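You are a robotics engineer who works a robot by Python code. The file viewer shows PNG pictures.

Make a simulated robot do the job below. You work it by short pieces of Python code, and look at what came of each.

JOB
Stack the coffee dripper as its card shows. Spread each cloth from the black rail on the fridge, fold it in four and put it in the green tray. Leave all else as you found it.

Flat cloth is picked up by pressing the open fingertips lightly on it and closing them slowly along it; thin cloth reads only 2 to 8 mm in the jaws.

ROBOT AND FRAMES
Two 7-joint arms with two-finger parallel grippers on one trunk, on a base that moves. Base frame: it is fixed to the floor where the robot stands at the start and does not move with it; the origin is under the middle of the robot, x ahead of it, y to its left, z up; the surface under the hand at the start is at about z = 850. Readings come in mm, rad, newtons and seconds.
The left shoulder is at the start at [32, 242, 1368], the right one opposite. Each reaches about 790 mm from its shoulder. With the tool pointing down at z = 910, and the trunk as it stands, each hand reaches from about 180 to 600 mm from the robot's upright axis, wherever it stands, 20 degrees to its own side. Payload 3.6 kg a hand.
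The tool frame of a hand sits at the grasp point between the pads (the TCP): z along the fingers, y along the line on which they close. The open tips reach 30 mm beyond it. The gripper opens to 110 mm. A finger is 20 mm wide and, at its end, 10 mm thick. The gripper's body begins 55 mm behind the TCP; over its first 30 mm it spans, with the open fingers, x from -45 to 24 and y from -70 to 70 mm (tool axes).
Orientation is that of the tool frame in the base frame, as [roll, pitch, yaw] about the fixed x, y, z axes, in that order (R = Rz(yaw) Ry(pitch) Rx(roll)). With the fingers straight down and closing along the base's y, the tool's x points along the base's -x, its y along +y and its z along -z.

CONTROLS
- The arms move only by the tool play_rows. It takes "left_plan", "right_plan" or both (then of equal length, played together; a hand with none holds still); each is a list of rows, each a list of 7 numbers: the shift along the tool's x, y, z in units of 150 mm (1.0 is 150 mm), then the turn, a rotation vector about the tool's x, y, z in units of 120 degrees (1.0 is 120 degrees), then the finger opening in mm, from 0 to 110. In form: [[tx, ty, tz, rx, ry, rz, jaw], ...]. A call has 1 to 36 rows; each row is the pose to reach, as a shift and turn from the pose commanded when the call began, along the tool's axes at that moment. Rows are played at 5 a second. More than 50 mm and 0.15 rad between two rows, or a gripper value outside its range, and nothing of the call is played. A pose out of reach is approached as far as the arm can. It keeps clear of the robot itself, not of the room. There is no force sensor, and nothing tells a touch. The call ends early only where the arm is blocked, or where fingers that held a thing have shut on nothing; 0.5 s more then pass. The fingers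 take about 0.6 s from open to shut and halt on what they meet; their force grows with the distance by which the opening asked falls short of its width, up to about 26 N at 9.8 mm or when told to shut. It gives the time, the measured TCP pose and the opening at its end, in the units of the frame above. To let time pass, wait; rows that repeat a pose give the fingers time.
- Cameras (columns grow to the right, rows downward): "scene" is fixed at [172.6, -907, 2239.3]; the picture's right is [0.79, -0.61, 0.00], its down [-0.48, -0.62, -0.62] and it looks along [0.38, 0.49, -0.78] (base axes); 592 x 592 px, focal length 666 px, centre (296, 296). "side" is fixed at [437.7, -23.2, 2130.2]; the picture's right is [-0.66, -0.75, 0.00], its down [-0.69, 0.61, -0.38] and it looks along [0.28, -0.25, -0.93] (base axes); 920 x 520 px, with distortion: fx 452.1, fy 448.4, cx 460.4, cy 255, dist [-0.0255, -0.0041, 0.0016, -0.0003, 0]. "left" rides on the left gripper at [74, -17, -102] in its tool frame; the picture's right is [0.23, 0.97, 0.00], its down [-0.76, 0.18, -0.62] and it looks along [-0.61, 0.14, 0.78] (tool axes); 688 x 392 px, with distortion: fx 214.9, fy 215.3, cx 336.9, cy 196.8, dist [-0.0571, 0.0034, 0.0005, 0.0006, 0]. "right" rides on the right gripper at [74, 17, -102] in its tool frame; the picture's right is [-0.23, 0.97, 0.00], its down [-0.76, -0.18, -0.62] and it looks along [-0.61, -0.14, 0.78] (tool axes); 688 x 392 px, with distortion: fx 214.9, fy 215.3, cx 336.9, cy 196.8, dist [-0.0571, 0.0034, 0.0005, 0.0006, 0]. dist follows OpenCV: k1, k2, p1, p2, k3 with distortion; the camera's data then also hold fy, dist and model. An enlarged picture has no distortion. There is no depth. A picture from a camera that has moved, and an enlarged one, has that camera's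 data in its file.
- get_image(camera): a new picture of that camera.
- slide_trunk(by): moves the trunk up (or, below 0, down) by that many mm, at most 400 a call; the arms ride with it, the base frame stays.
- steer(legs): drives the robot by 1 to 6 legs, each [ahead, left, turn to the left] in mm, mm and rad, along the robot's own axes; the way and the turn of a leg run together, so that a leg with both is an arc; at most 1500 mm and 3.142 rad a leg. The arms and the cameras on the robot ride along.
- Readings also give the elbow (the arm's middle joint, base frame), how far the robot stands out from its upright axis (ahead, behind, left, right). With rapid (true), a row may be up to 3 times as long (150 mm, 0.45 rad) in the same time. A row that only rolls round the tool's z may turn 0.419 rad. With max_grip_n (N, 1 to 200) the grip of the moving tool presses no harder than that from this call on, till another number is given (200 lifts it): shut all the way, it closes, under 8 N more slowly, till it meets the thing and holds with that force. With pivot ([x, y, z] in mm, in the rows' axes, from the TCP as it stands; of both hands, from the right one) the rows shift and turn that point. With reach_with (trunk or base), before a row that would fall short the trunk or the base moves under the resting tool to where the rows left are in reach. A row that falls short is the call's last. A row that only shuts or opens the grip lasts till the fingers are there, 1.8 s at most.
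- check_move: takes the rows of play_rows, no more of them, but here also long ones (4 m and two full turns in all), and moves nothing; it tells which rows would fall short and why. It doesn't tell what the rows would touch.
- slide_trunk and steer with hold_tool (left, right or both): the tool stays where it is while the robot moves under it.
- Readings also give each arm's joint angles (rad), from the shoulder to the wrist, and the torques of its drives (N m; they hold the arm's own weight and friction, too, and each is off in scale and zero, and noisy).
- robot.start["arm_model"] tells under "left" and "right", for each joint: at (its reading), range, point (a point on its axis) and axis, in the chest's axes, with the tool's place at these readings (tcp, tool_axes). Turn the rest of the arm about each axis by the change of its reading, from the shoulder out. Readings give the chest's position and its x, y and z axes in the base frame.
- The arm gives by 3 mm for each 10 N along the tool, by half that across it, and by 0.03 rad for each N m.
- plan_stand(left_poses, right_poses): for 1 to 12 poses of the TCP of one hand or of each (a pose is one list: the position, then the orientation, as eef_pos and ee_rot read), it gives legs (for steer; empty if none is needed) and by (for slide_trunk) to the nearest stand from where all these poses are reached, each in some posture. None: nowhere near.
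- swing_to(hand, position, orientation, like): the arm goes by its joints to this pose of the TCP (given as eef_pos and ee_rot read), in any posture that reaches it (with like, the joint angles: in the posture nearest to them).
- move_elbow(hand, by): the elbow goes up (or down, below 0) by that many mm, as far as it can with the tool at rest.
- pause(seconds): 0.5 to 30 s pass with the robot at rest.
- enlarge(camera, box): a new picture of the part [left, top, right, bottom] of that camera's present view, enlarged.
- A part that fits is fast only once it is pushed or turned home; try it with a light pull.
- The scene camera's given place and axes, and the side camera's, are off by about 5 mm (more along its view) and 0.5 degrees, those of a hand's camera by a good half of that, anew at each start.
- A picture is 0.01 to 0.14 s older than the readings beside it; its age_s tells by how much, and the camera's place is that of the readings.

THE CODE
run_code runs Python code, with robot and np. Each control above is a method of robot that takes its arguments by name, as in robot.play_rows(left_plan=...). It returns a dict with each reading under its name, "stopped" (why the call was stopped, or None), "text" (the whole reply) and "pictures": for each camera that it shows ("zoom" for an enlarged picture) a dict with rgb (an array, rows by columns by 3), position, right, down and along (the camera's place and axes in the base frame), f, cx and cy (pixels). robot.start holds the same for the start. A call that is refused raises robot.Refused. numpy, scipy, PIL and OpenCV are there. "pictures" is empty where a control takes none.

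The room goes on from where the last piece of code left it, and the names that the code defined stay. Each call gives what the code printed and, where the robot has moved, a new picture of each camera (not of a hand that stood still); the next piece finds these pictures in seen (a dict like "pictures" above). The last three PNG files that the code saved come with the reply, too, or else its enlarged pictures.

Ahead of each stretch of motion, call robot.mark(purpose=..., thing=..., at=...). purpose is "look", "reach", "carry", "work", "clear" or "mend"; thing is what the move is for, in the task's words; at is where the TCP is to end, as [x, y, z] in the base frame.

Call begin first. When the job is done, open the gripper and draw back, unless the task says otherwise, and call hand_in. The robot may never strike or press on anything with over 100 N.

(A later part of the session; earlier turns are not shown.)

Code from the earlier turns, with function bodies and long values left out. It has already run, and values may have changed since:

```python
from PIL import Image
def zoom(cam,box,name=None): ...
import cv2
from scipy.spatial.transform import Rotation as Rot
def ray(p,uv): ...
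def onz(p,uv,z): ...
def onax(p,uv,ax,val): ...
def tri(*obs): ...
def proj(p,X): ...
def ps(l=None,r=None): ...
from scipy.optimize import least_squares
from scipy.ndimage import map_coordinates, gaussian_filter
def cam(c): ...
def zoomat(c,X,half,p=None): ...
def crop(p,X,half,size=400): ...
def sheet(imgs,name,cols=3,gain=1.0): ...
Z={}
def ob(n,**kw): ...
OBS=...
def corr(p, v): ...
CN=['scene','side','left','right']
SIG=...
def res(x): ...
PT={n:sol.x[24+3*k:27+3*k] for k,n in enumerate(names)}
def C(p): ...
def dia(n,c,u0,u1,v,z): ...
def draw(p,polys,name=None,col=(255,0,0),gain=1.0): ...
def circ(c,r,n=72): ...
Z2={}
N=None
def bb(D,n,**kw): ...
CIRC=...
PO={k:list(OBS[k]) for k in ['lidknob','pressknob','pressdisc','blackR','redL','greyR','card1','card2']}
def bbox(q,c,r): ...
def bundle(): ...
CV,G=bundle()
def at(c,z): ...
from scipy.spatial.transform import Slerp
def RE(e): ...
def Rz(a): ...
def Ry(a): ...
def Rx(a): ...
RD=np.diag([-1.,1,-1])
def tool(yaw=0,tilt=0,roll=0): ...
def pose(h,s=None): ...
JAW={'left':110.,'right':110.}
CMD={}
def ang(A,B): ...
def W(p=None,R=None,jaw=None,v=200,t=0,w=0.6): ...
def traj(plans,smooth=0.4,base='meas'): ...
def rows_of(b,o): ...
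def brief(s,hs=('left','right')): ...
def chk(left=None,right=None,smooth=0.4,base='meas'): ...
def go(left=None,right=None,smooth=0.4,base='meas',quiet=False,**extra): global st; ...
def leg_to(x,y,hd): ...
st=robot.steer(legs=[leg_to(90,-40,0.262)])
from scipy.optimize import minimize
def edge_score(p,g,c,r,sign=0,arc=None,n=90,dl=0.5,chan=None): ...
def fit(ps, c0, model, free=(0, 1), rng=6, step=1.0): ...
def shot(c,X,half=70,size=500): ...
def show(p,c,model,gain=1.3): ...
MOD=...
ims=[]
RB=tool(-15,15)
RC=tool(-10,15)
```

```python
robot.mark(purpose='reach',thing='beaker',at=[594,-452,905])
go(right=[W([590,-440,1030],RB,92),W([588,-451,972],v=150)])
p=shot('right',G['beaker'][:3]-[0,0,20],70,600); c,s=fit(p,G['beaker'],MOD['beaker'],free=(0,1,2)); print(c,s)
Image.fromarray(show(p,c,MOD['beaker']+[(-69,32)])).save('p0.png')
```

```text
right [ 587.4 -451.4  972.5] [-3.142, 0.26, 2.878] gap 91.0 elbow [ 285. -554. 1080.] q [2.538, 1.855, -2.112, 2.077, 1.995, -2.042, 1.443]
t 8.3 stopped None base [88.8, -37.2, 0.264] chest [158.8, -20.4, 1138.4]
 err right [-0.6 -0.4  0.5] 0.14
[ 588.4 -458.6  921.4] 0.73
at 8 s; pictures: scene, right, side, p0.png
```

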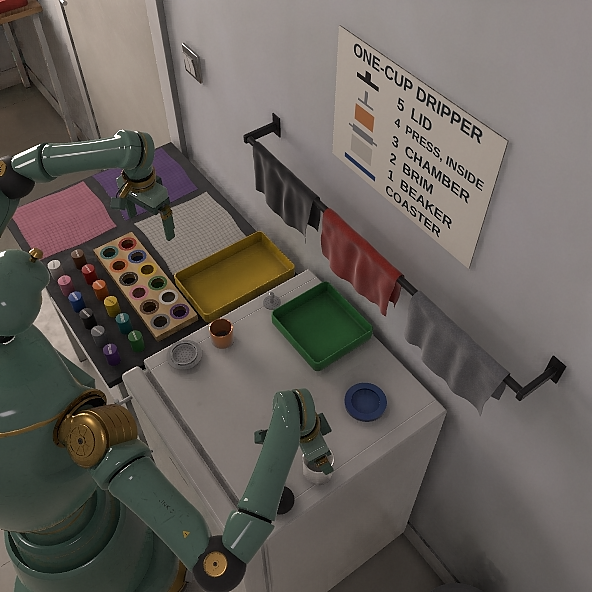

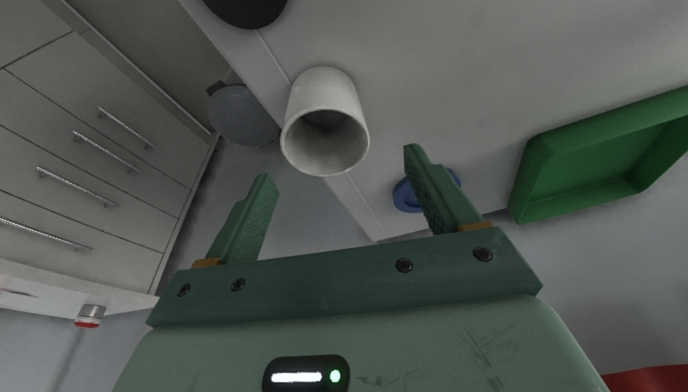

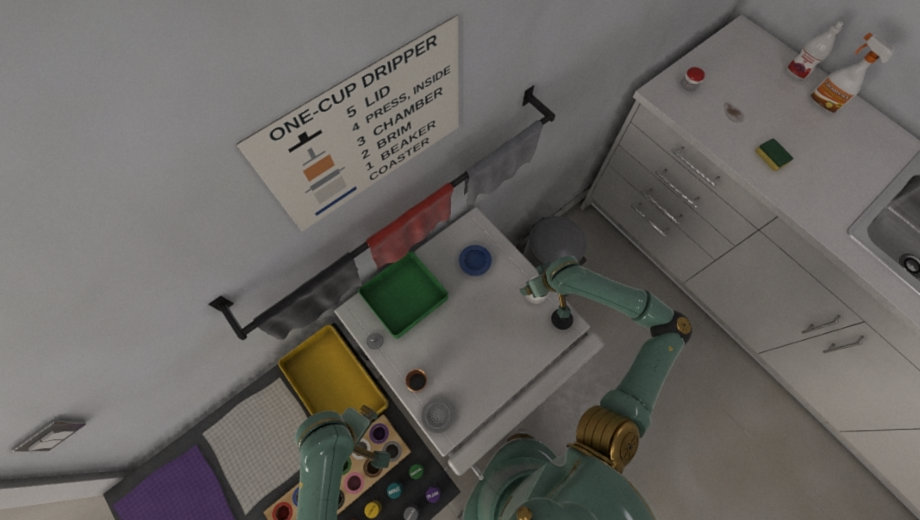

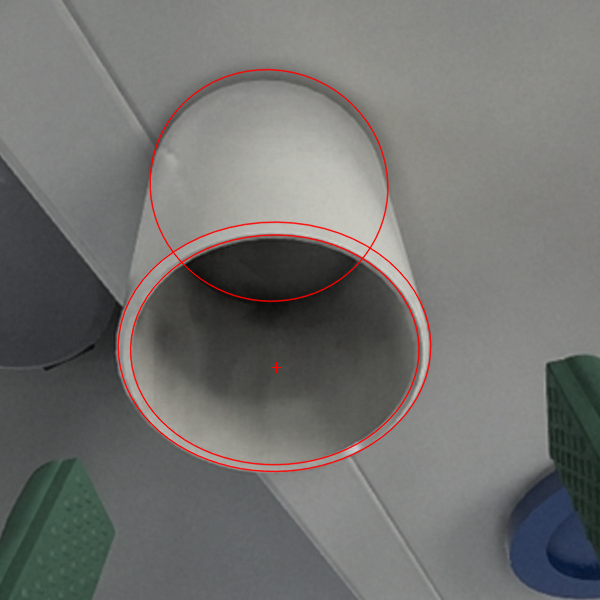

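```python
def fingers(h,gap=None,s=None):
    p,R=pose(h,s); gap=gap if gap is not None else (s or st)[h+'_finger_gap']; out=[]
    for sg in (1,-1):
        y=sg*gap/2
        out.append(np.array([[10,y,-20],[10,y,30],[-10,y,30],[-10,y,-20]])@R.T+p)
        out.append(np.array([[10,y,30],[10,y+sg*10,30],[10,y+sg*10,0]])@R.T+p)
    return out
f1=zoom('right',[180,150,330,280]);f1['cam']='right'
f2=zoom('right',[370,120,520,250]);f2['cam']='right'
ims=[]
for f in (f1,f2):
    g=dict(f);g['rgb']=draw(f,fingers('right'),gain=1.8,col=(255,255,0)); g=C(g); ims.append(draw(g,fingers('right')))
sheet([cv2.resize(i,None,fx=1.5,fy=1.5) for i in ims],'p0.png',1)
print(CV['right'], f1['rgb'].shape)
```

```text
[-0.8 -6.1  0.2 -0.   0.  -0. ] (389, 688, 3)
at 8 s; pictures: p0.png
```

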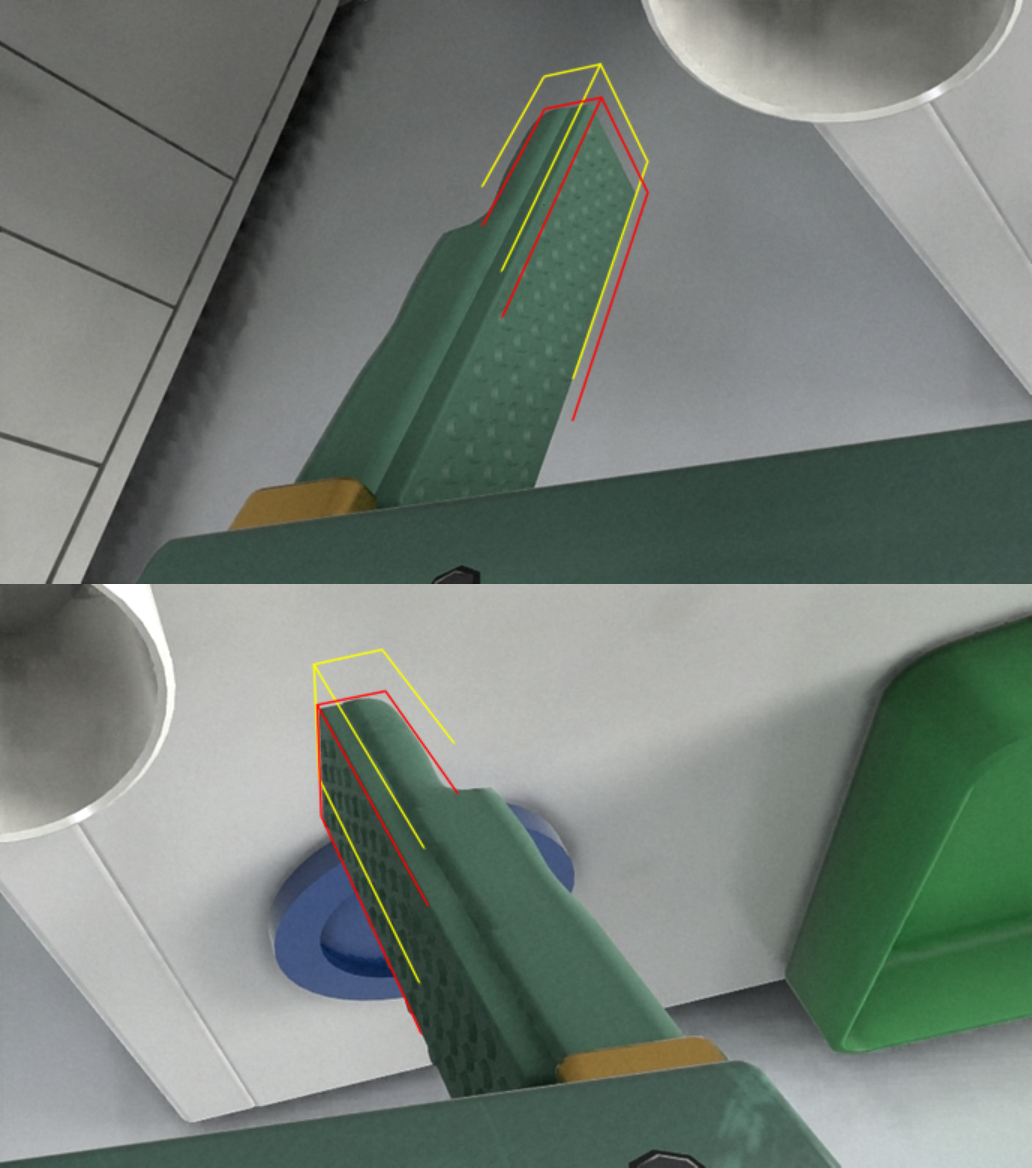

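```python
B0=c.copy()
robot.mark(purpose='reach',thing='beaker',at=[586,-458,902])
go(right=[W([586,-458,945],v=120),W([586,-458,902],jaw=84,v=90)],quiet=True)
go(right=[W(jaw=45,t=0.2)],smooth=0,max_grip_n=15)
p=shot('right',B0-[0,0,30],75,600)
Image.fromarray(show(p,B0,MOD['beaker']+[(-69,32)])).save('p0.png')
```

```text
right [ 586.  -457.5  903.1] [3.14, 0.262, 2.88] gap 67.2 elbow [ 270.9 -556.1 1085.9] q [2.328, 1.869, -2.173, 2.054, 1.731, -1.677, 1.276]
t 11.4 stopped None base [88.8, -37.2, 0.264] chest [157.8, -20.5, 1140.2]
 err right [-0.3  0.1  0.6] 0.23
at 11 s; pictures: scene, right, side, p0.png
```

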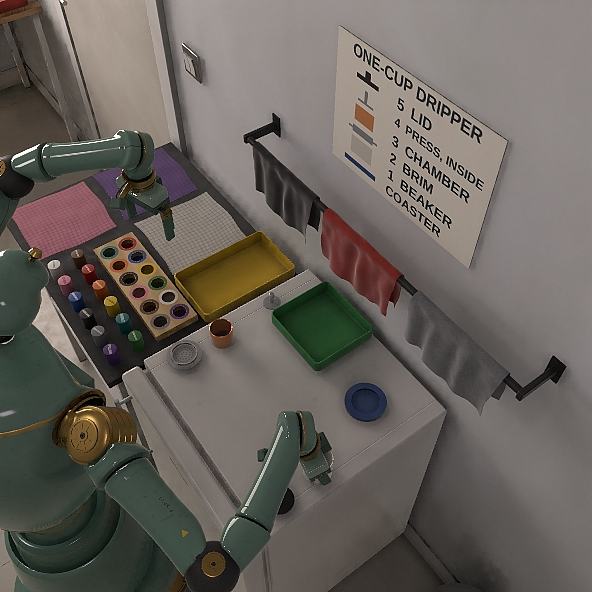

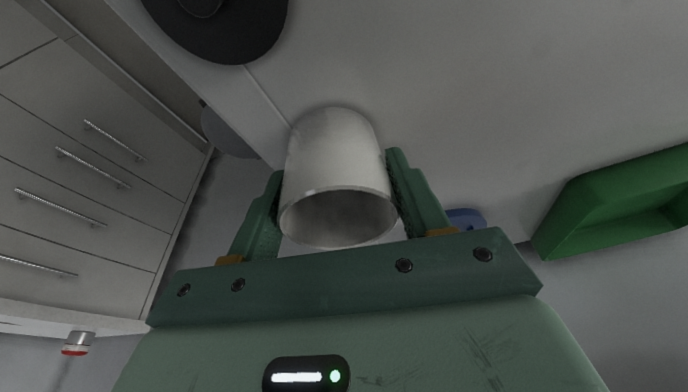

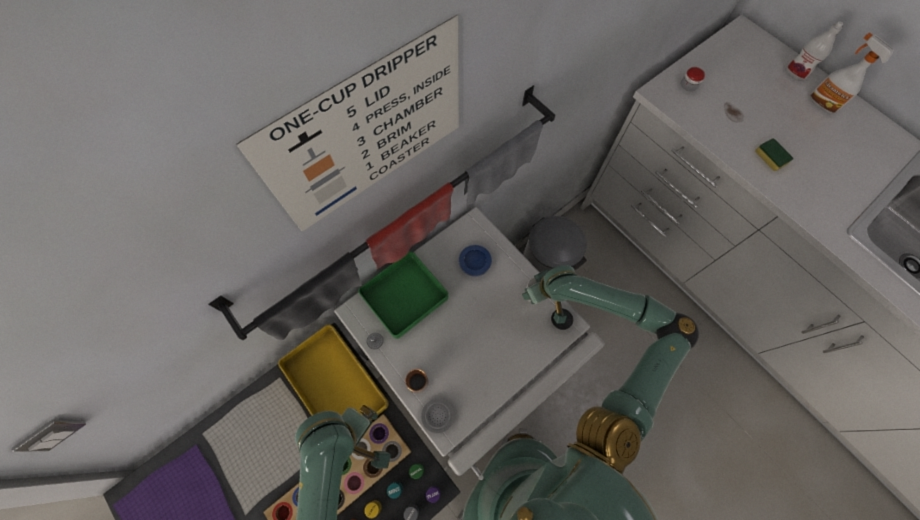

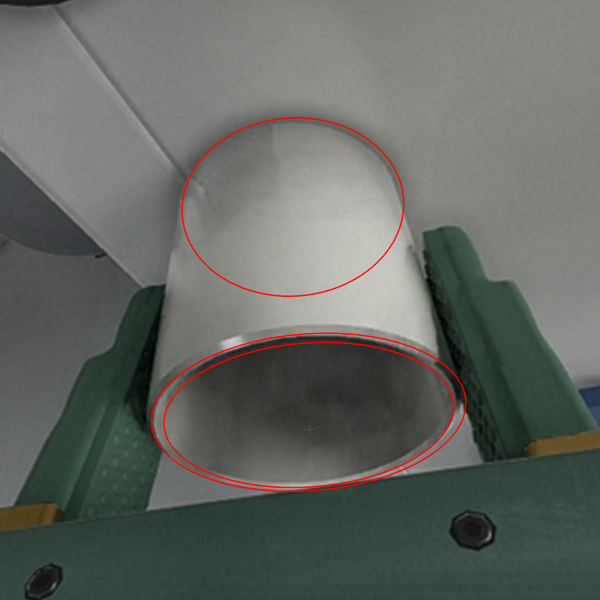

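```python
c,s=fit(p,B0,MOD['beaker'],free=(0,1,2),rng=3); print(c,s)
i0=show(p,c,MOD['beaker']+[(-69,32)])
def inhand(c,h='right'):
    P,R=pose(h); return R.T@(np.array(c[:3])-P)
HB=inhand(c); print(HB); Bpick=c.copy()
robot.mark(purpose='carry',thing='beaker',at=[788,-391,906])
go(right=[W([590,-456,965],v=130),W([786,-392,965],RC,v=180)])
P,R=pose('right'); cb=P+R@HB
p=shot('right',G['coaster_in'][:3]+[0,0,35],85,600)
arc=(100,260)
mc=[(0,33.8,0,arc),(0,49.8,0,(70,270))]
cc,s=fit(p,G['coaster_in'],mc,free=(0,1,2)); print('coaster',cc,s)
g=dict(p);g['rgb']=show(p,cc,MOD['coaster']); print('beaker top',cb)
sheet([i0,show(g,cb,MOD['beaker']+[(-69,32)],gain=1)],'p0.png',2)
```

```text
[ 586.4 -457.8  921.3] 0.7
[ -5.2  -0.1 -17.5]
STOPPED time_s: 13.6
left_eef_pos: [576.7, 140.9, 1182.1]
left_ee_rot: [-3.14, 0.0, -2.88]
left_finger_gap: 109.9
left_joint angles: [2.278, 0.208, -1.585, 1.225, 2.857, -2.292, 1.906]
left_joint torques: [14.05, 1.9, 4.05, -2.01, -0.27, 0.06, -0.22]
left_elbow: [366.0, 323.0, 1288.9]
right_eef_pos: [666.8, -430.6, 964.2]
right_ee_rot: [3.138, 0.264, 2.909]
right_finger_gap: 44.9
right_joint angles: [2.239, 1.546, -2.019, 1.815, 1.916, -1.681, 1.283]
right_joint torques: [7.64, -6.09, 7.34, 0.38, -0.04, 0.19, -0.05]
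right_elbow: [355.0, -540.1, 1141.0]
right joints allow a turn about the tool's z of: [1.571, -4.189]
trunk travel left (down, up): [-253.0, 510.0]
robot x, y, heading: [88.8, -37.2, 0.264]
stands out: [570.0, 330.0, 340.0, 610.0]
chest position: [158.0, -20.6, 1140.2]
chest axes: [[0.9476, 0.2547, -0.1928], [-0.2596, 0.9657, 0.0002], [0.1863, 0.0498, 0.9812]]
stopped in row 7 (right hand): the held thing left the tool; the commanded pose is now the measured one
right [ 666.8 -430.6  964.2] [3.138, 0.264, 2.909] gap 44.9 elbow [ 355.  -540.1 1141. ] q [2.239, 1.546, -2.019, 1.815, 1.916, -1.681, 1.283]
t 13.6 stopped stopped in row 7 (right hand): the held thing left the tool; the commanded pose is now the measured one base [88.8, -37.2, 0.264] chest [158.0, -20.6, 1140.2]
 err right [-119.2  -38.6   -0.8] 3.28
coaster [ 787.7 -397.4  862.5] 0.54
beaker top [ 667.2 -430.9  982.4]
at 14 s; pictures: scene, right, side, p0.png
```

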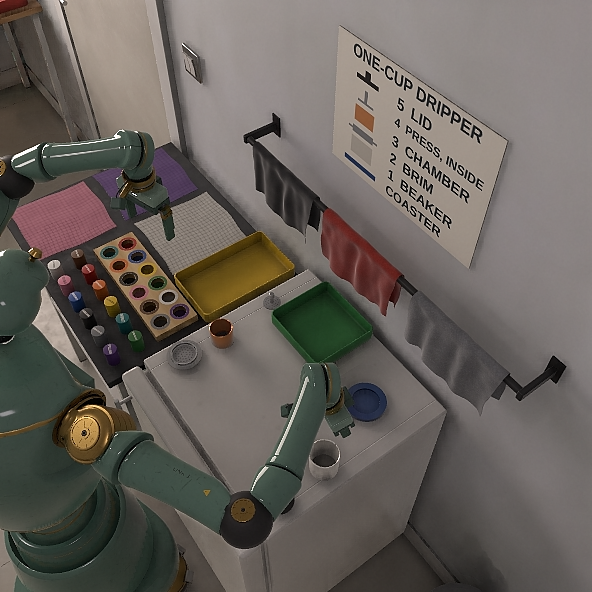

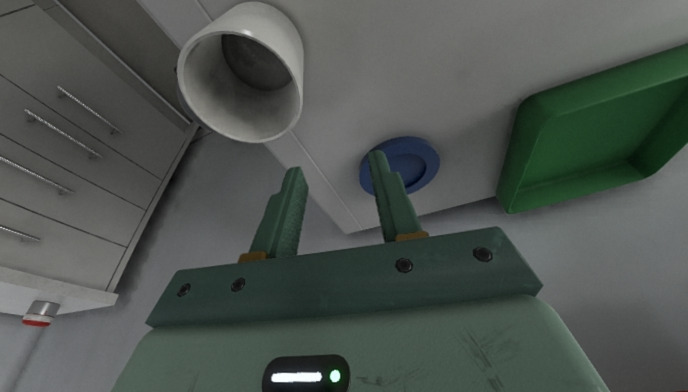

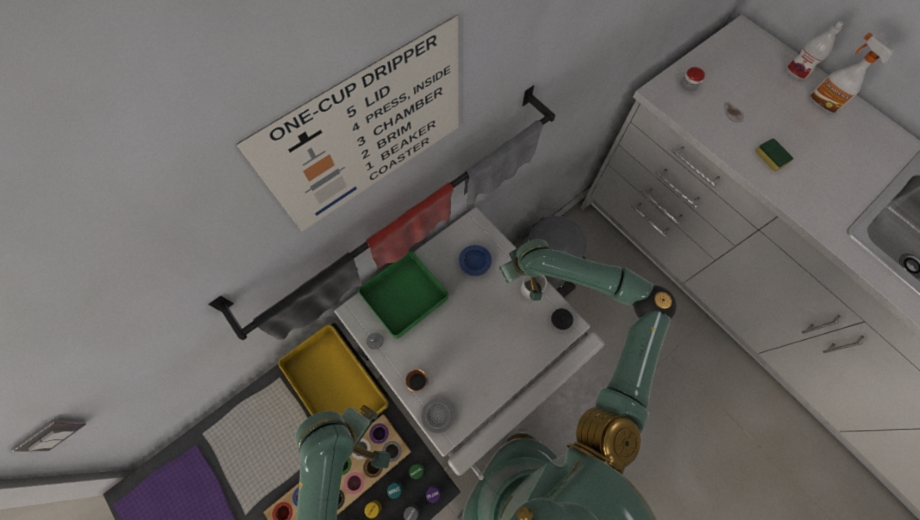

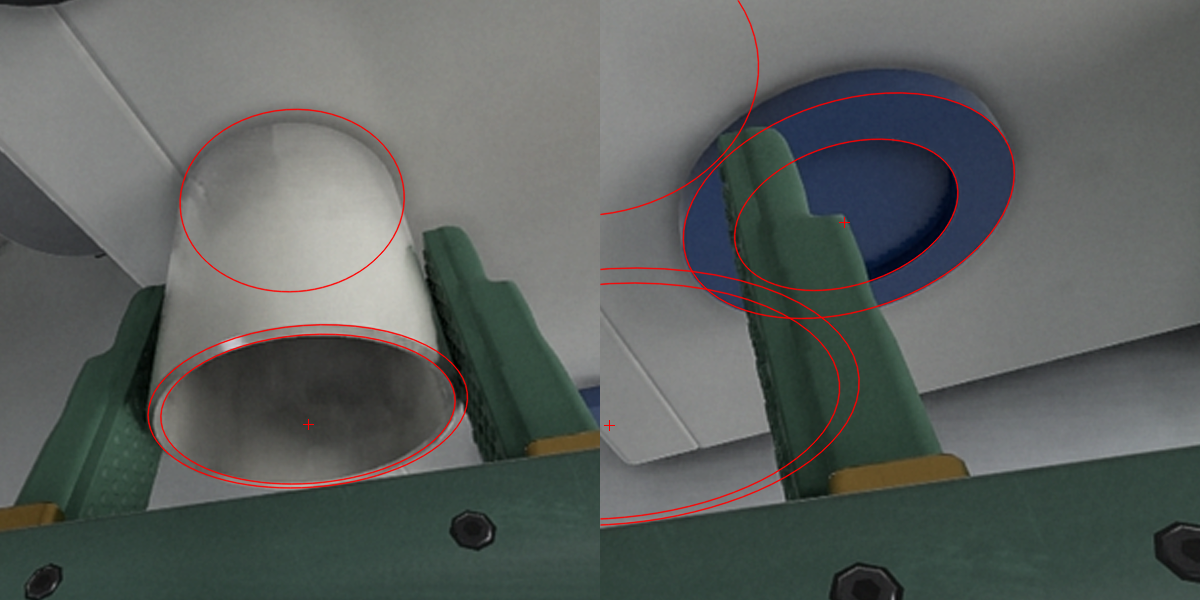

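```python
COAST_a=cc.copy()
p=shot('right',[603,-459,905],75,600); c,s=fit(p,[603,-459,921.4],MOD['beaker'],free=(0,1,2),rng=10); print(c,s)
q=shot('scene',[607,-455,895],60,600); c2_,s=fit(q,[608,-455,924.1],MOD['beaker'],rng=10); print(c2_,s)
sheet([show(p,c,MOD['beaker']+[(-69,32)]),show(q,c2_,MOD['beaker']),(q['rgb']*1.0).astype(np.uint8)],'p0.png',3)
B1=c.copy()
```

```text
[ 606.8 -458.6  921.2] 0.72
[ 610.5 -454.4  924.1] 0.74
at 14 s; pictures: p0.png
```

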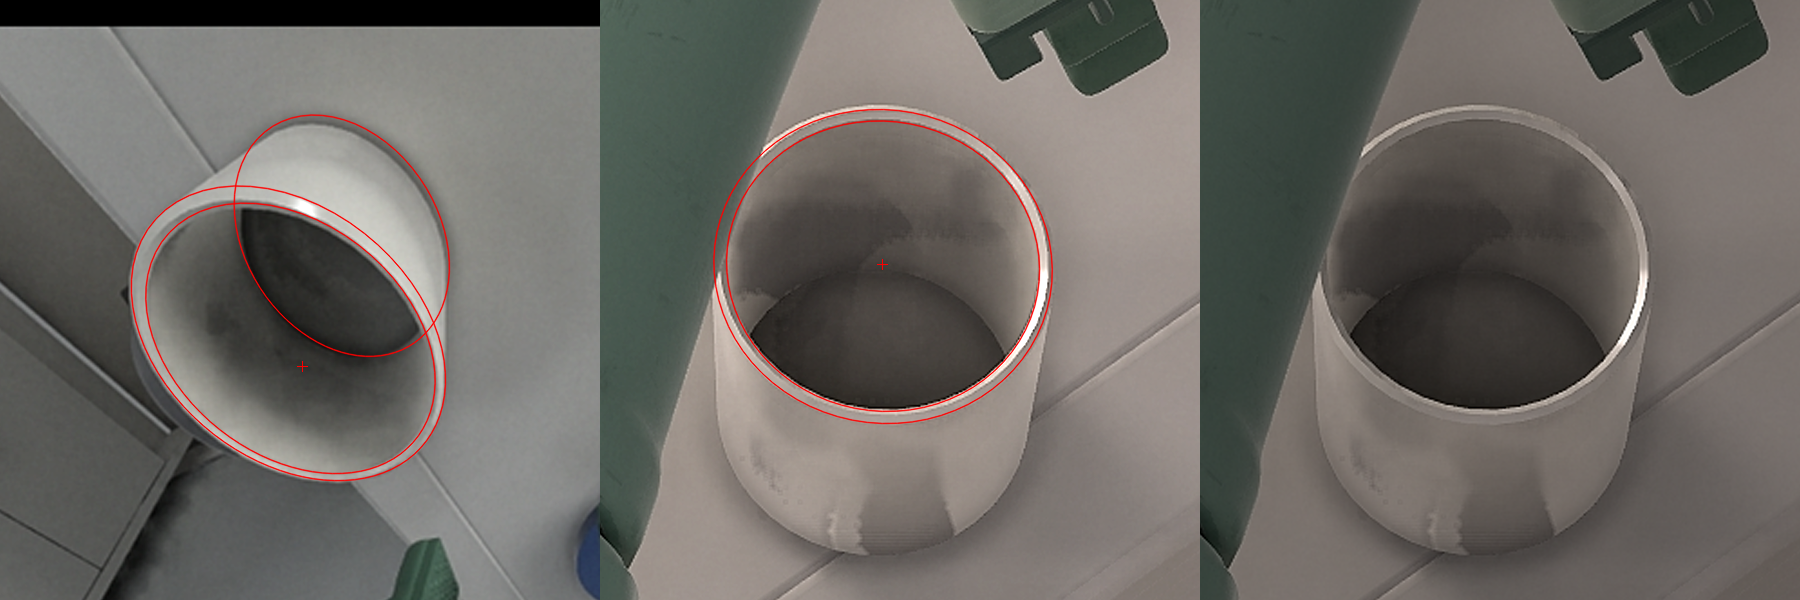

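```python
robot.mark(purpose='mend',thing='beaker',at=[604,-458,900])
go(right=[W([620,-452,968],RB,92,v=120,t=0.6),W([604,-458,962],v=100),W([604.5,-458,900],jaw=84,v=100)],quiet=True)
go(right=[W(jaw=0,t=0.2)],smooth=0,max_grip_n=200)
print(st['right_joint torques'])
p=shot('right',B1-[0,0,30],75,700)
c,s=fit(p,B1,MOD['beaker'],free=(0,1,2),rng=3); print(c,s,inhand(c))
g=dict(p);g['rgb']=show(p,c,MOD['beaker'])
sheet([draw(g,fingers('right'),col=(255,255,0)),np.clip(p['rgb']*1.4,0,255).astype(np.uint8)],'p0.png',2)
```

```text
right [ 604.2 -457.9  899.8] [-3.138, 0.26, 2.883] gap 65.0 elbow [ 290.  -556.1 1106. ] q [2.199, 1.78, -2.107, 1.988, 1.726, -1.576, 1.251]
t 17.0 stopped None base [88.8, -37.2, 0.264] chest [158.2, -20.6, 1140.0]
 err right [-0.3  0.1 -0.4] 0.11
[5.4, -6.13, 7.25, 1.01, -0.09, 0.15, -0.04]
[ 606.  -459.6  920.1] 0.61 [ -7.3  -1.3 -19.1]
at 17 s; pictures: scene, right, side, p0.png
```

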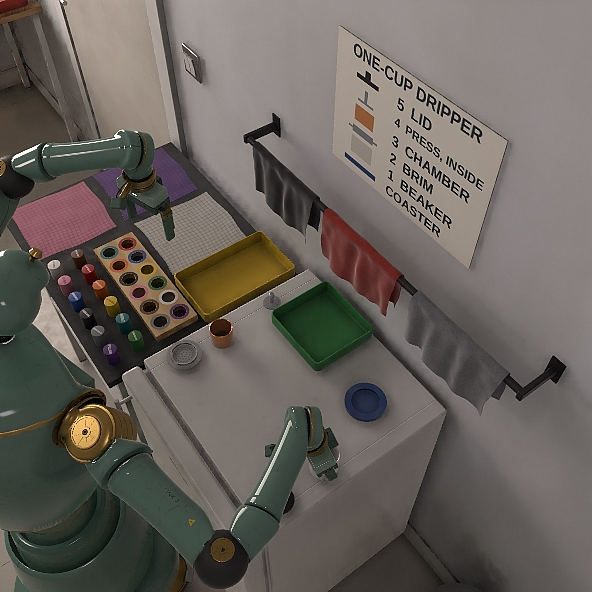

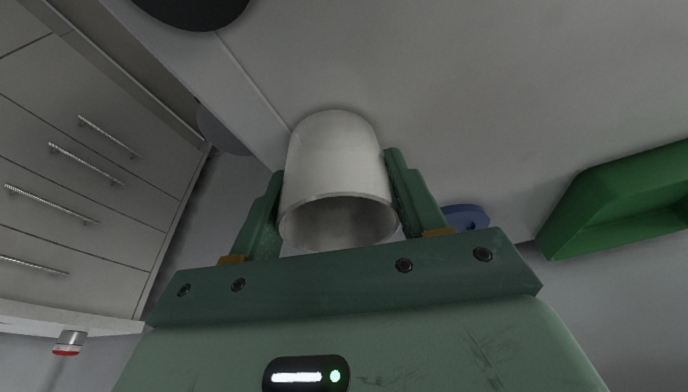

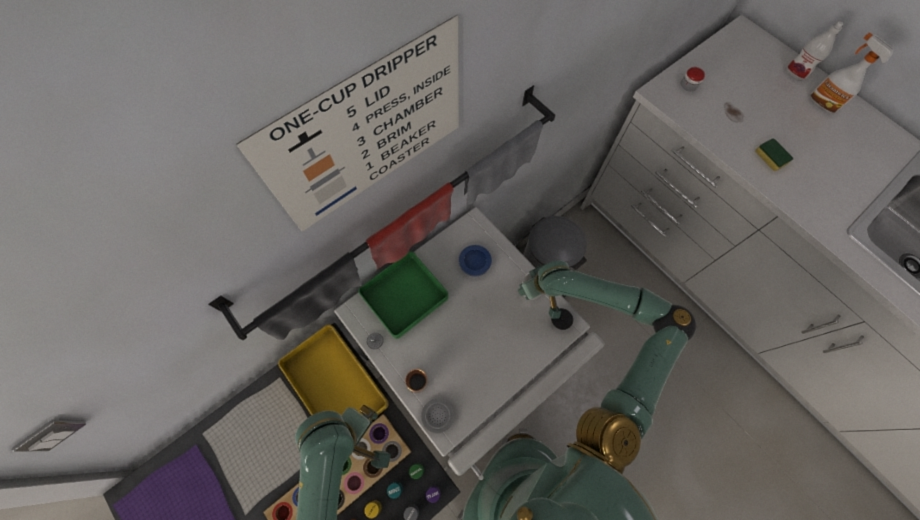

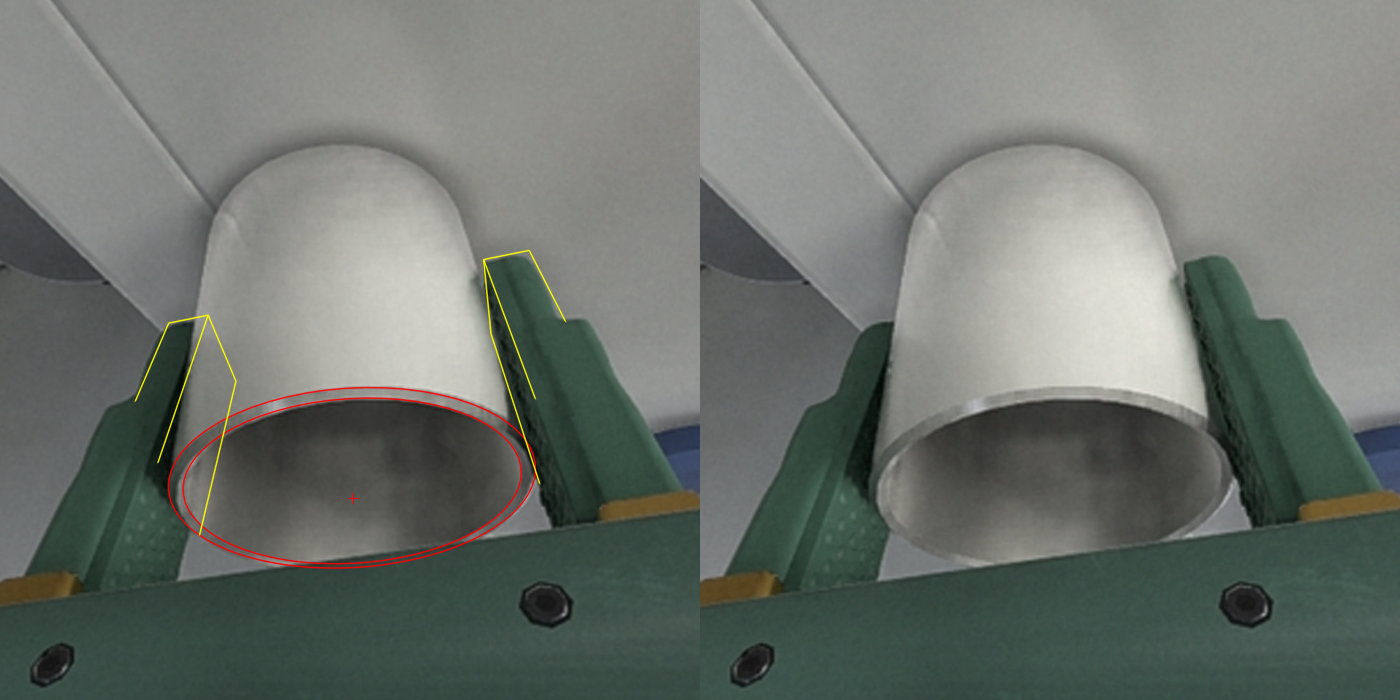

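```python
HB=inhand(c); Zpick=pose('right')[0][2]
robot.mark(purpose='carry',thing='beaker',at=[786,-396,904])
go(right=[W([604.5,-458,935],v=70)])
P,R=pose('right'); cb=P+R@HB
p=shot('right',cb-[0,0,30],75,700)
c,s=fit(p,cb,MOD['beaker'],free=(0,1,2),rng=3); print(c,s,inhand(c))
Image.fromarray(show(p,c,MOD['beaker'])).save('p0.png')
```

```text
right [ 605.1 -458.5  935.1] [-3.14, 0.26, 2.883] gap 65.0 elbow [ 290. -557. 1109.] q [2.201, 1.782, -1.991, 1.997, 1.836, -1.712, 1.288]
t 18.4 stopped None base [88.8, -37.2, 0.264] chest [158.2, -20.6, 1140.1]
 err right [ 0.6 -0.5  0.1] 0.11
[ 606.9 -460.1  955.4] 0.62 [ -7.2  -1.1 -19. ]
at 18 s; pictures: scene, right, side, p0.png
```

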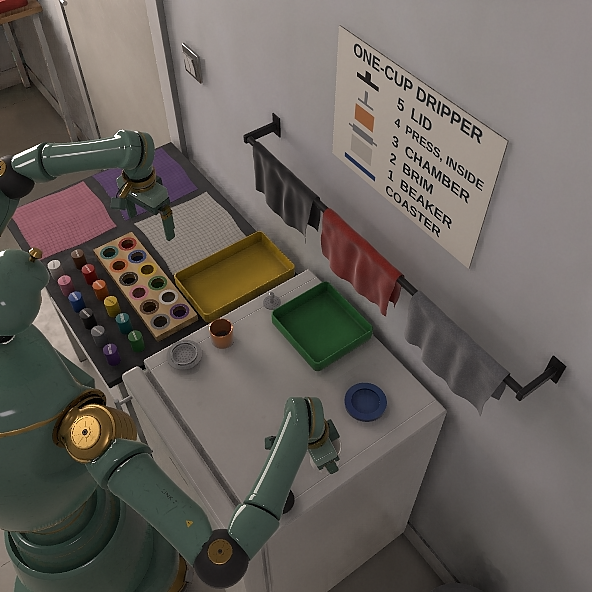

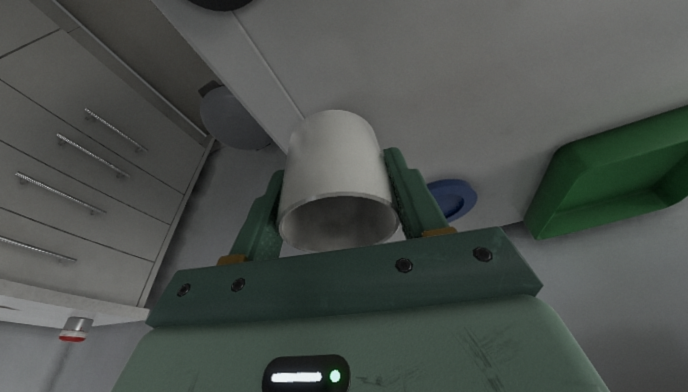

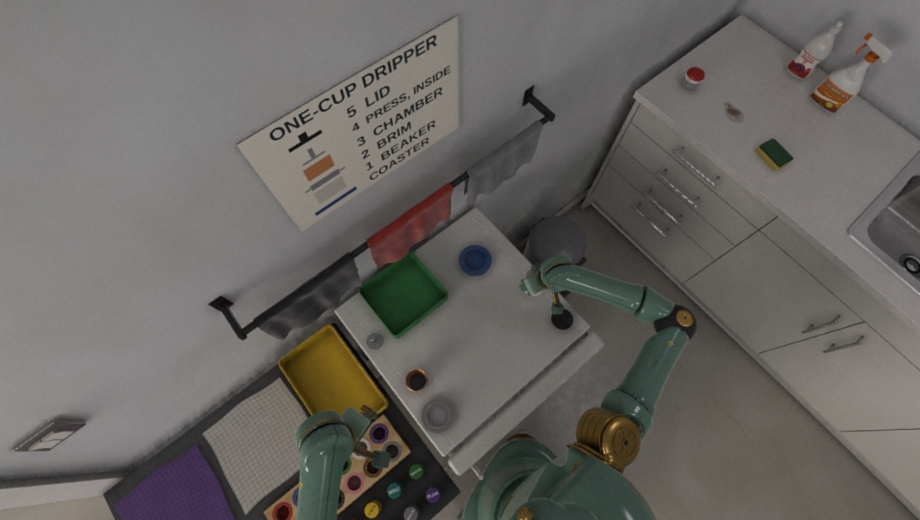

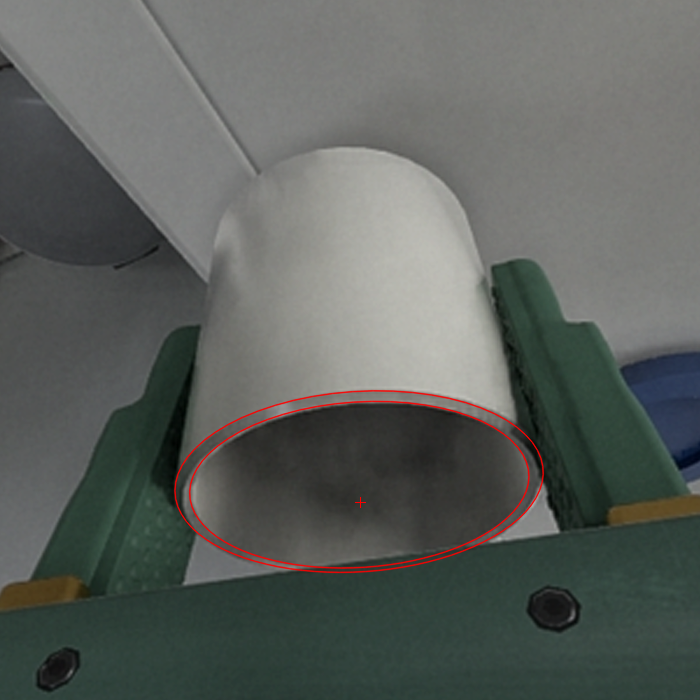

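```python
HB=inhand(c)
tg=COAST_a-RC@HB
go(right=[W([700,-425,958],RC,v=160),W([tg[0],tg[1],952],RC,v=140)])
P,R=pose('right'); cb=P+R@HB
p=shot('right',COAST_a+[0,0,35],85,800)
mc=[(0,33.8,0,(110,240)),(0,49.8,0,(70,270))]
cc,s=fit(p,COAST_a,mc,free=(0,1,2),rng=4); print('coaster',cc,s,'beaker',cb)
g=dict(p);g['rgb']=show(p,cc,MOD['coaster'])
q1=shot('scene',G['coaster_in'][:3]+[0,0,40],85,800);q2=shot('side',G['coaster_in'][:3]+[0,0,40],85,800)
Image.fromarray(show(g,cb,MOD['beaker']+[(-69,32)],gain=1)).save('p0.png')
sheet([q1['rgb'],q2['rgb']],'p1.png',2,1.4)
```

```text
right [ 785.5 -396.2  951.9] [-3.14, 0.26, 2.964] gap 65.0 elbow [ 460.9 -467.  1172.9] q [2.066, 1.114, -2.039, 1.279, 2.016, -1.429, 1.007]
t 20.6 stopped None base [88.8, -37.2, 0.264] chest [158.0, -20.5, 1140.8]
 err right [-0.4 -0.3 -0.1] 0.24
coaster [ 787.1 -397.2  862. ] 0.85 beaker [ 787.4 -397.6  972.2]
at 21 s; pictures: scene, right, side, p0.png, p1.png
```

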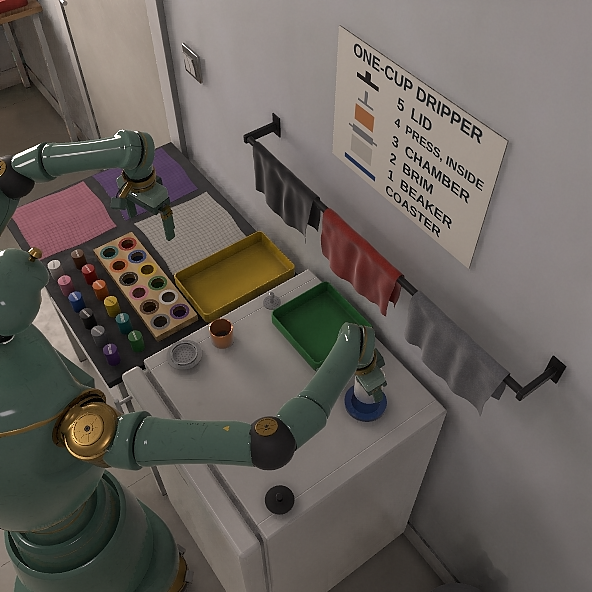

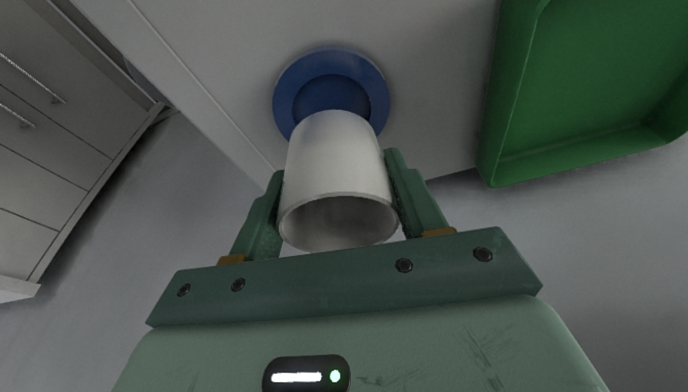

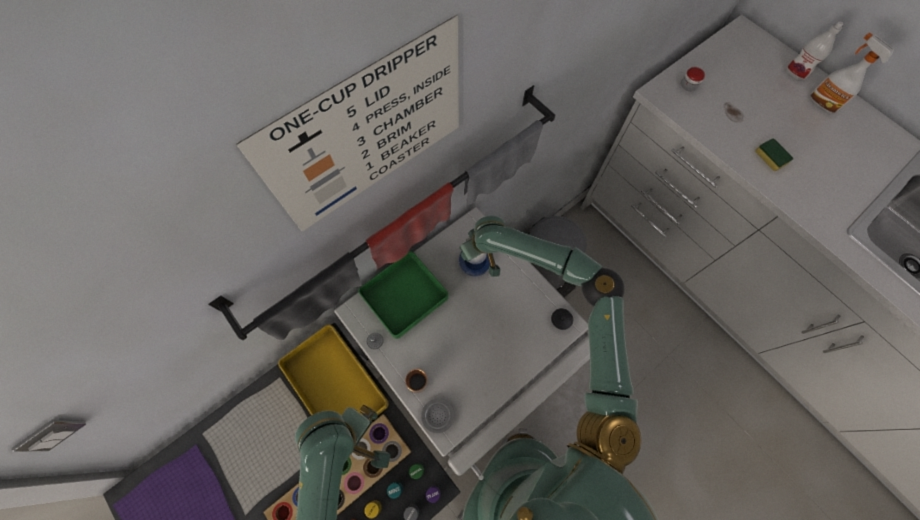

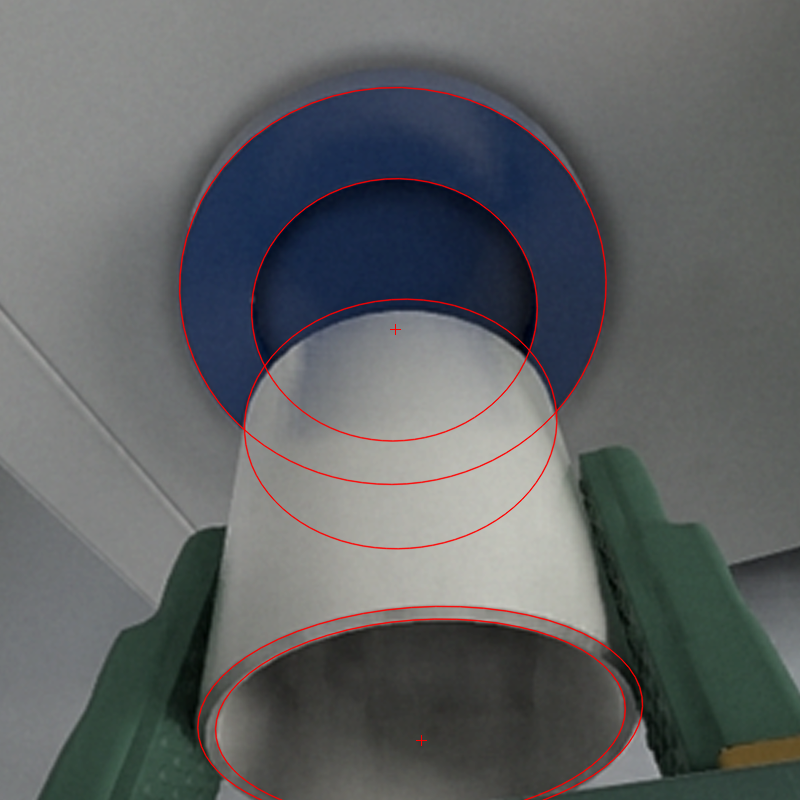

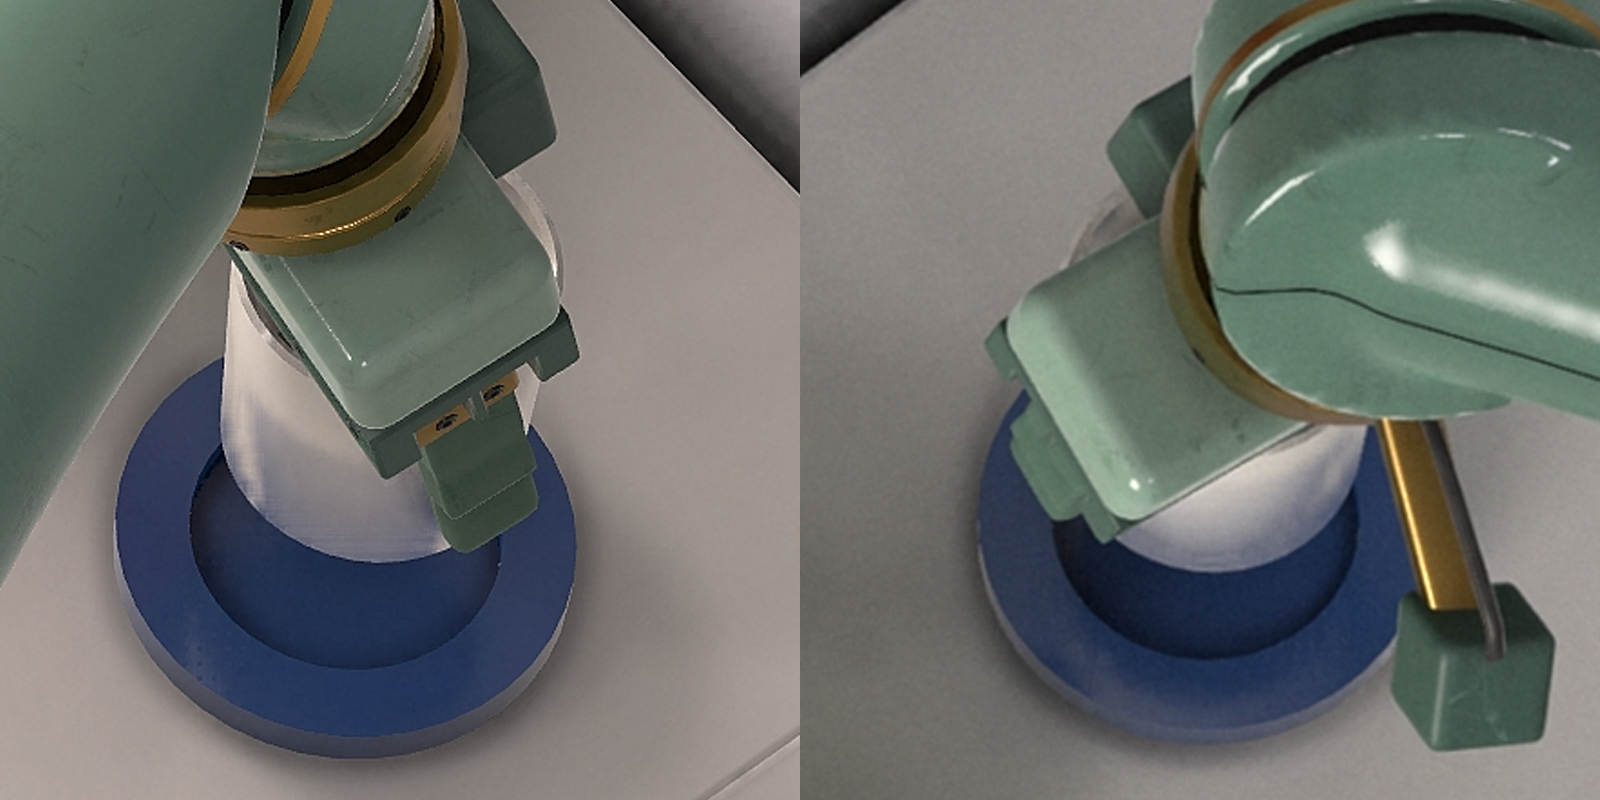

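```python
def shifted(q,d):
    q=dict(q);q['position']=q['position']-np.array(d);return q
def align(q,c_hand,model,rng=8):
    # shift a fixed camera so that a reference rim coincides with its hand-camera position
    c,s=fit(q,c_hand+[4,6,4],model,rng=rng,step=1.0); return shifted(q,c-c_hand),c-c_hand,s
COAST=cc.copy()
a1,d,s=align(q1,COAST,[(0,33.8,0,(130,310)),(0,49.8,0,(130,330))],3);print(d,s)
a2,d,s=align(q2,COAST,[(0,33.8,0,(80,220)),(0,49.8,0,(60,190))],3);print(d,s)
def fitr(items,c0,r0,free=(0,1,2,3),rng=3):
    gs=[gaussian_filter(p['rgb'].astype(float),(1.5,1.5,0)) for p,_ in items]
    x0=np.r_[c0[:3],r0];free=list(free)
    def f(v):
        x=x0.copy();x[free]+=v
        return -np.mean([edge_score(p,g,x,x[3],0,arc) for (p,arc),g in zip(items,gs)])
    rs=np.random.RandomState(0);c=sorted([(f(v),tuple(v)) for v in rs.uniform(-rng,rng,(600,len(free)))])[:8];o=[]
    for _,v in c:
        v=np.array(v);r=minimize(f,v,method='Nelder-Mead',options=dict(initial_simplex=np.vstack([v,v+np.eye(len(v))*0.7]),xatol=0.03,fatol=1e-4));o.append((r.fun,tuple(r.x)))
    o.sort();x=x0.copy();x[free]+=o[0][1];return x,-o[0][0]
x,s=fitr([(p,(105,235)),(a1,(155,260)),(a2,(110,210))],cb-[0,0,67],31.5);print(x,s)
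sheet([draw(k,[circ(x,x[3]),circ(COAST,33.8),circ(cb,33.3)],gain=1.4) for k in (p,a1,a2)],'p0.png',3)
```

```text
[4.  6.3 4. ] 0.85
[4.4 6.  4. ] 0.77
[ 788.2 -398.4  905.1   31.9] 0.9930966011546486
at 21 s; pictures: none, as the robot has not moved
```

View /workdir/runs/start0/p0.png

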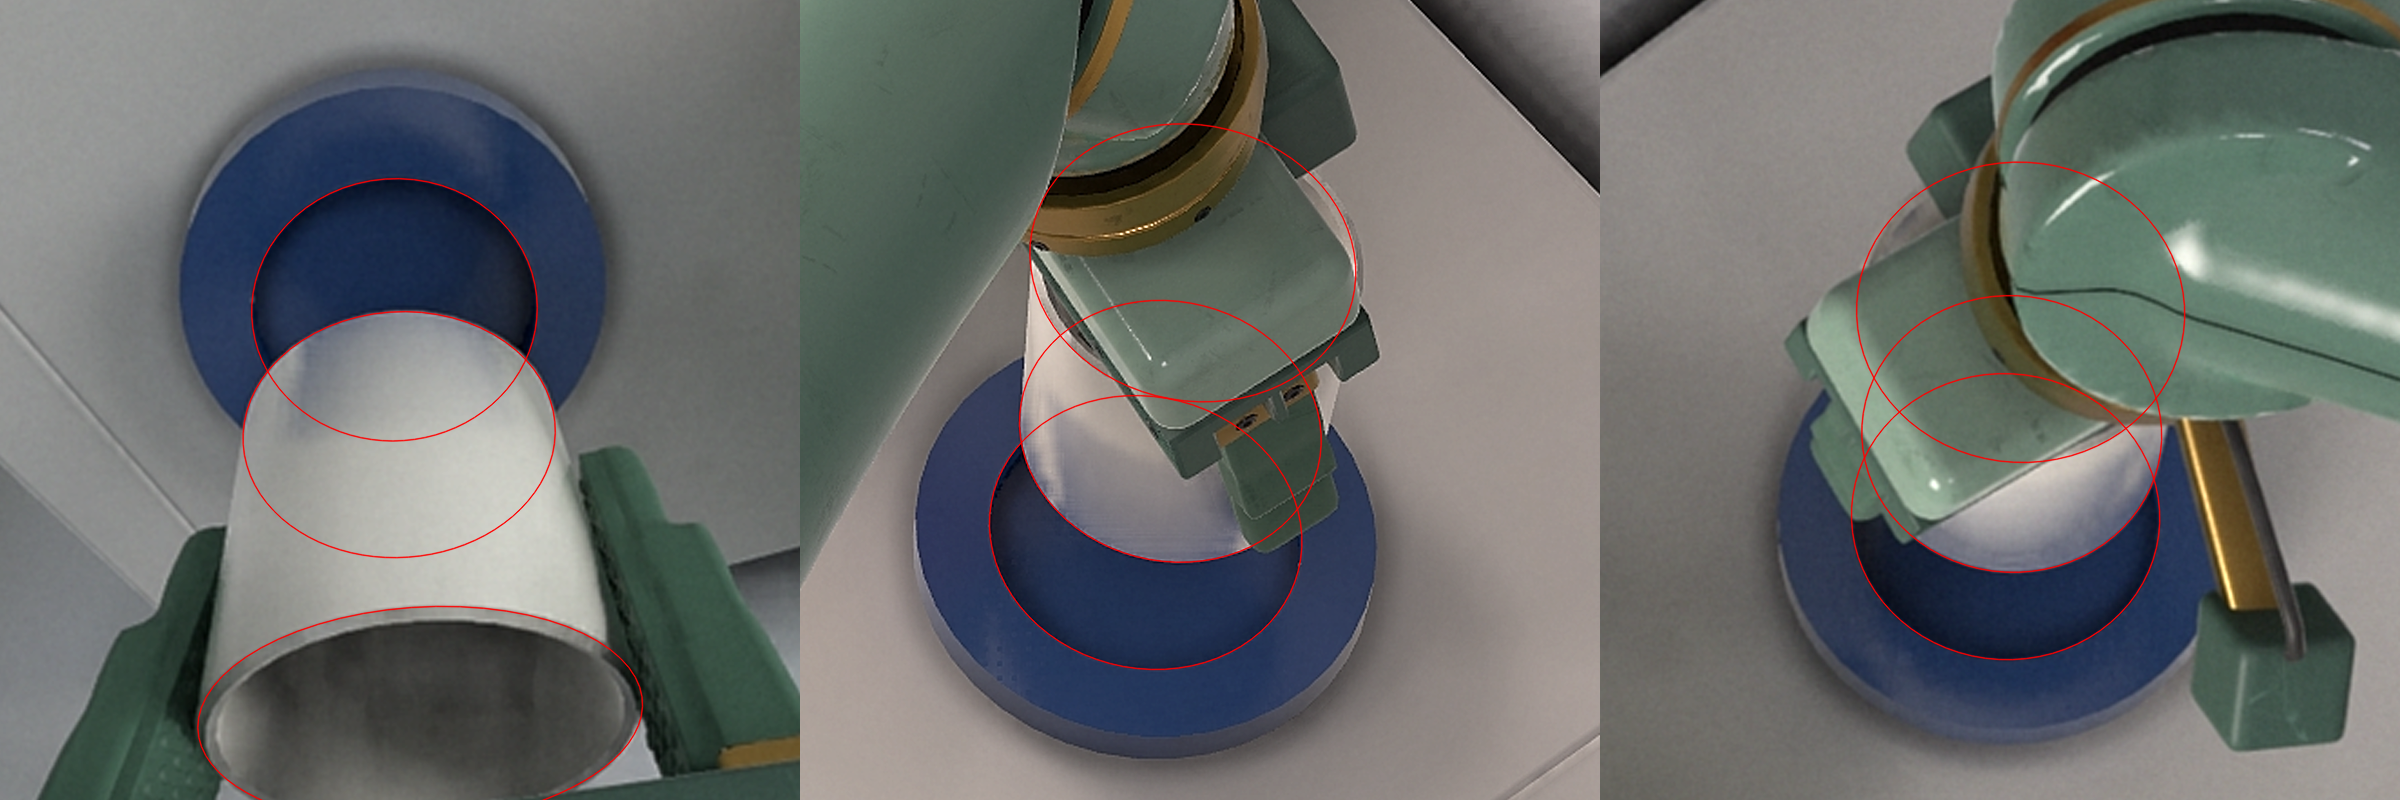

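```python
HBb=inhand(x)
P,R=pose('right'); t=P+np.r_[COAST[:2]-x[:2],0]
robot.mark(purpose='carry',thing='beaker',at=[float(t[0]),float(t[1]),902.5])
go(right=[W([t[0],t[1],920],v=70),W([t[0],t[1],902.5],v=30)])
print(st['right_joint torques'])
P,R=pose('right'); xb=P+R@HBb; cb=P+R@HB
p=shot('right',COAST+[0,0,25],75,700); q1=shifted(shot('scene',G['coaster_in'][:3]+[0,0,20],70,700),[4,6.3,4])
sheet([draw(k,[circ(COAST,49.8),circ(cb,33.3)],gain=1.5) for k in (p,q1)],'p1.png',2)
```

```text
right [ 784.7 -394.8  907.3] [-3.14, 0.263, 2.965] gap 65.0 elbow [ 465. -465. 1156.] q [1.958, 1.107, -2.033, 1.271, 1.95, -1.302, 0.981]
t 22.4 stopped None base [88.9, -37.2, 0.264] chest [157.1, -20.1, 1141.0]
 err right [0.3 0.2 4.8] 0.18
[9.42, -3.08, 4.13, -0.13, 0.39, -0.13, -0.01]
at 22 s; pictures: scene, right, side, p1.png
```

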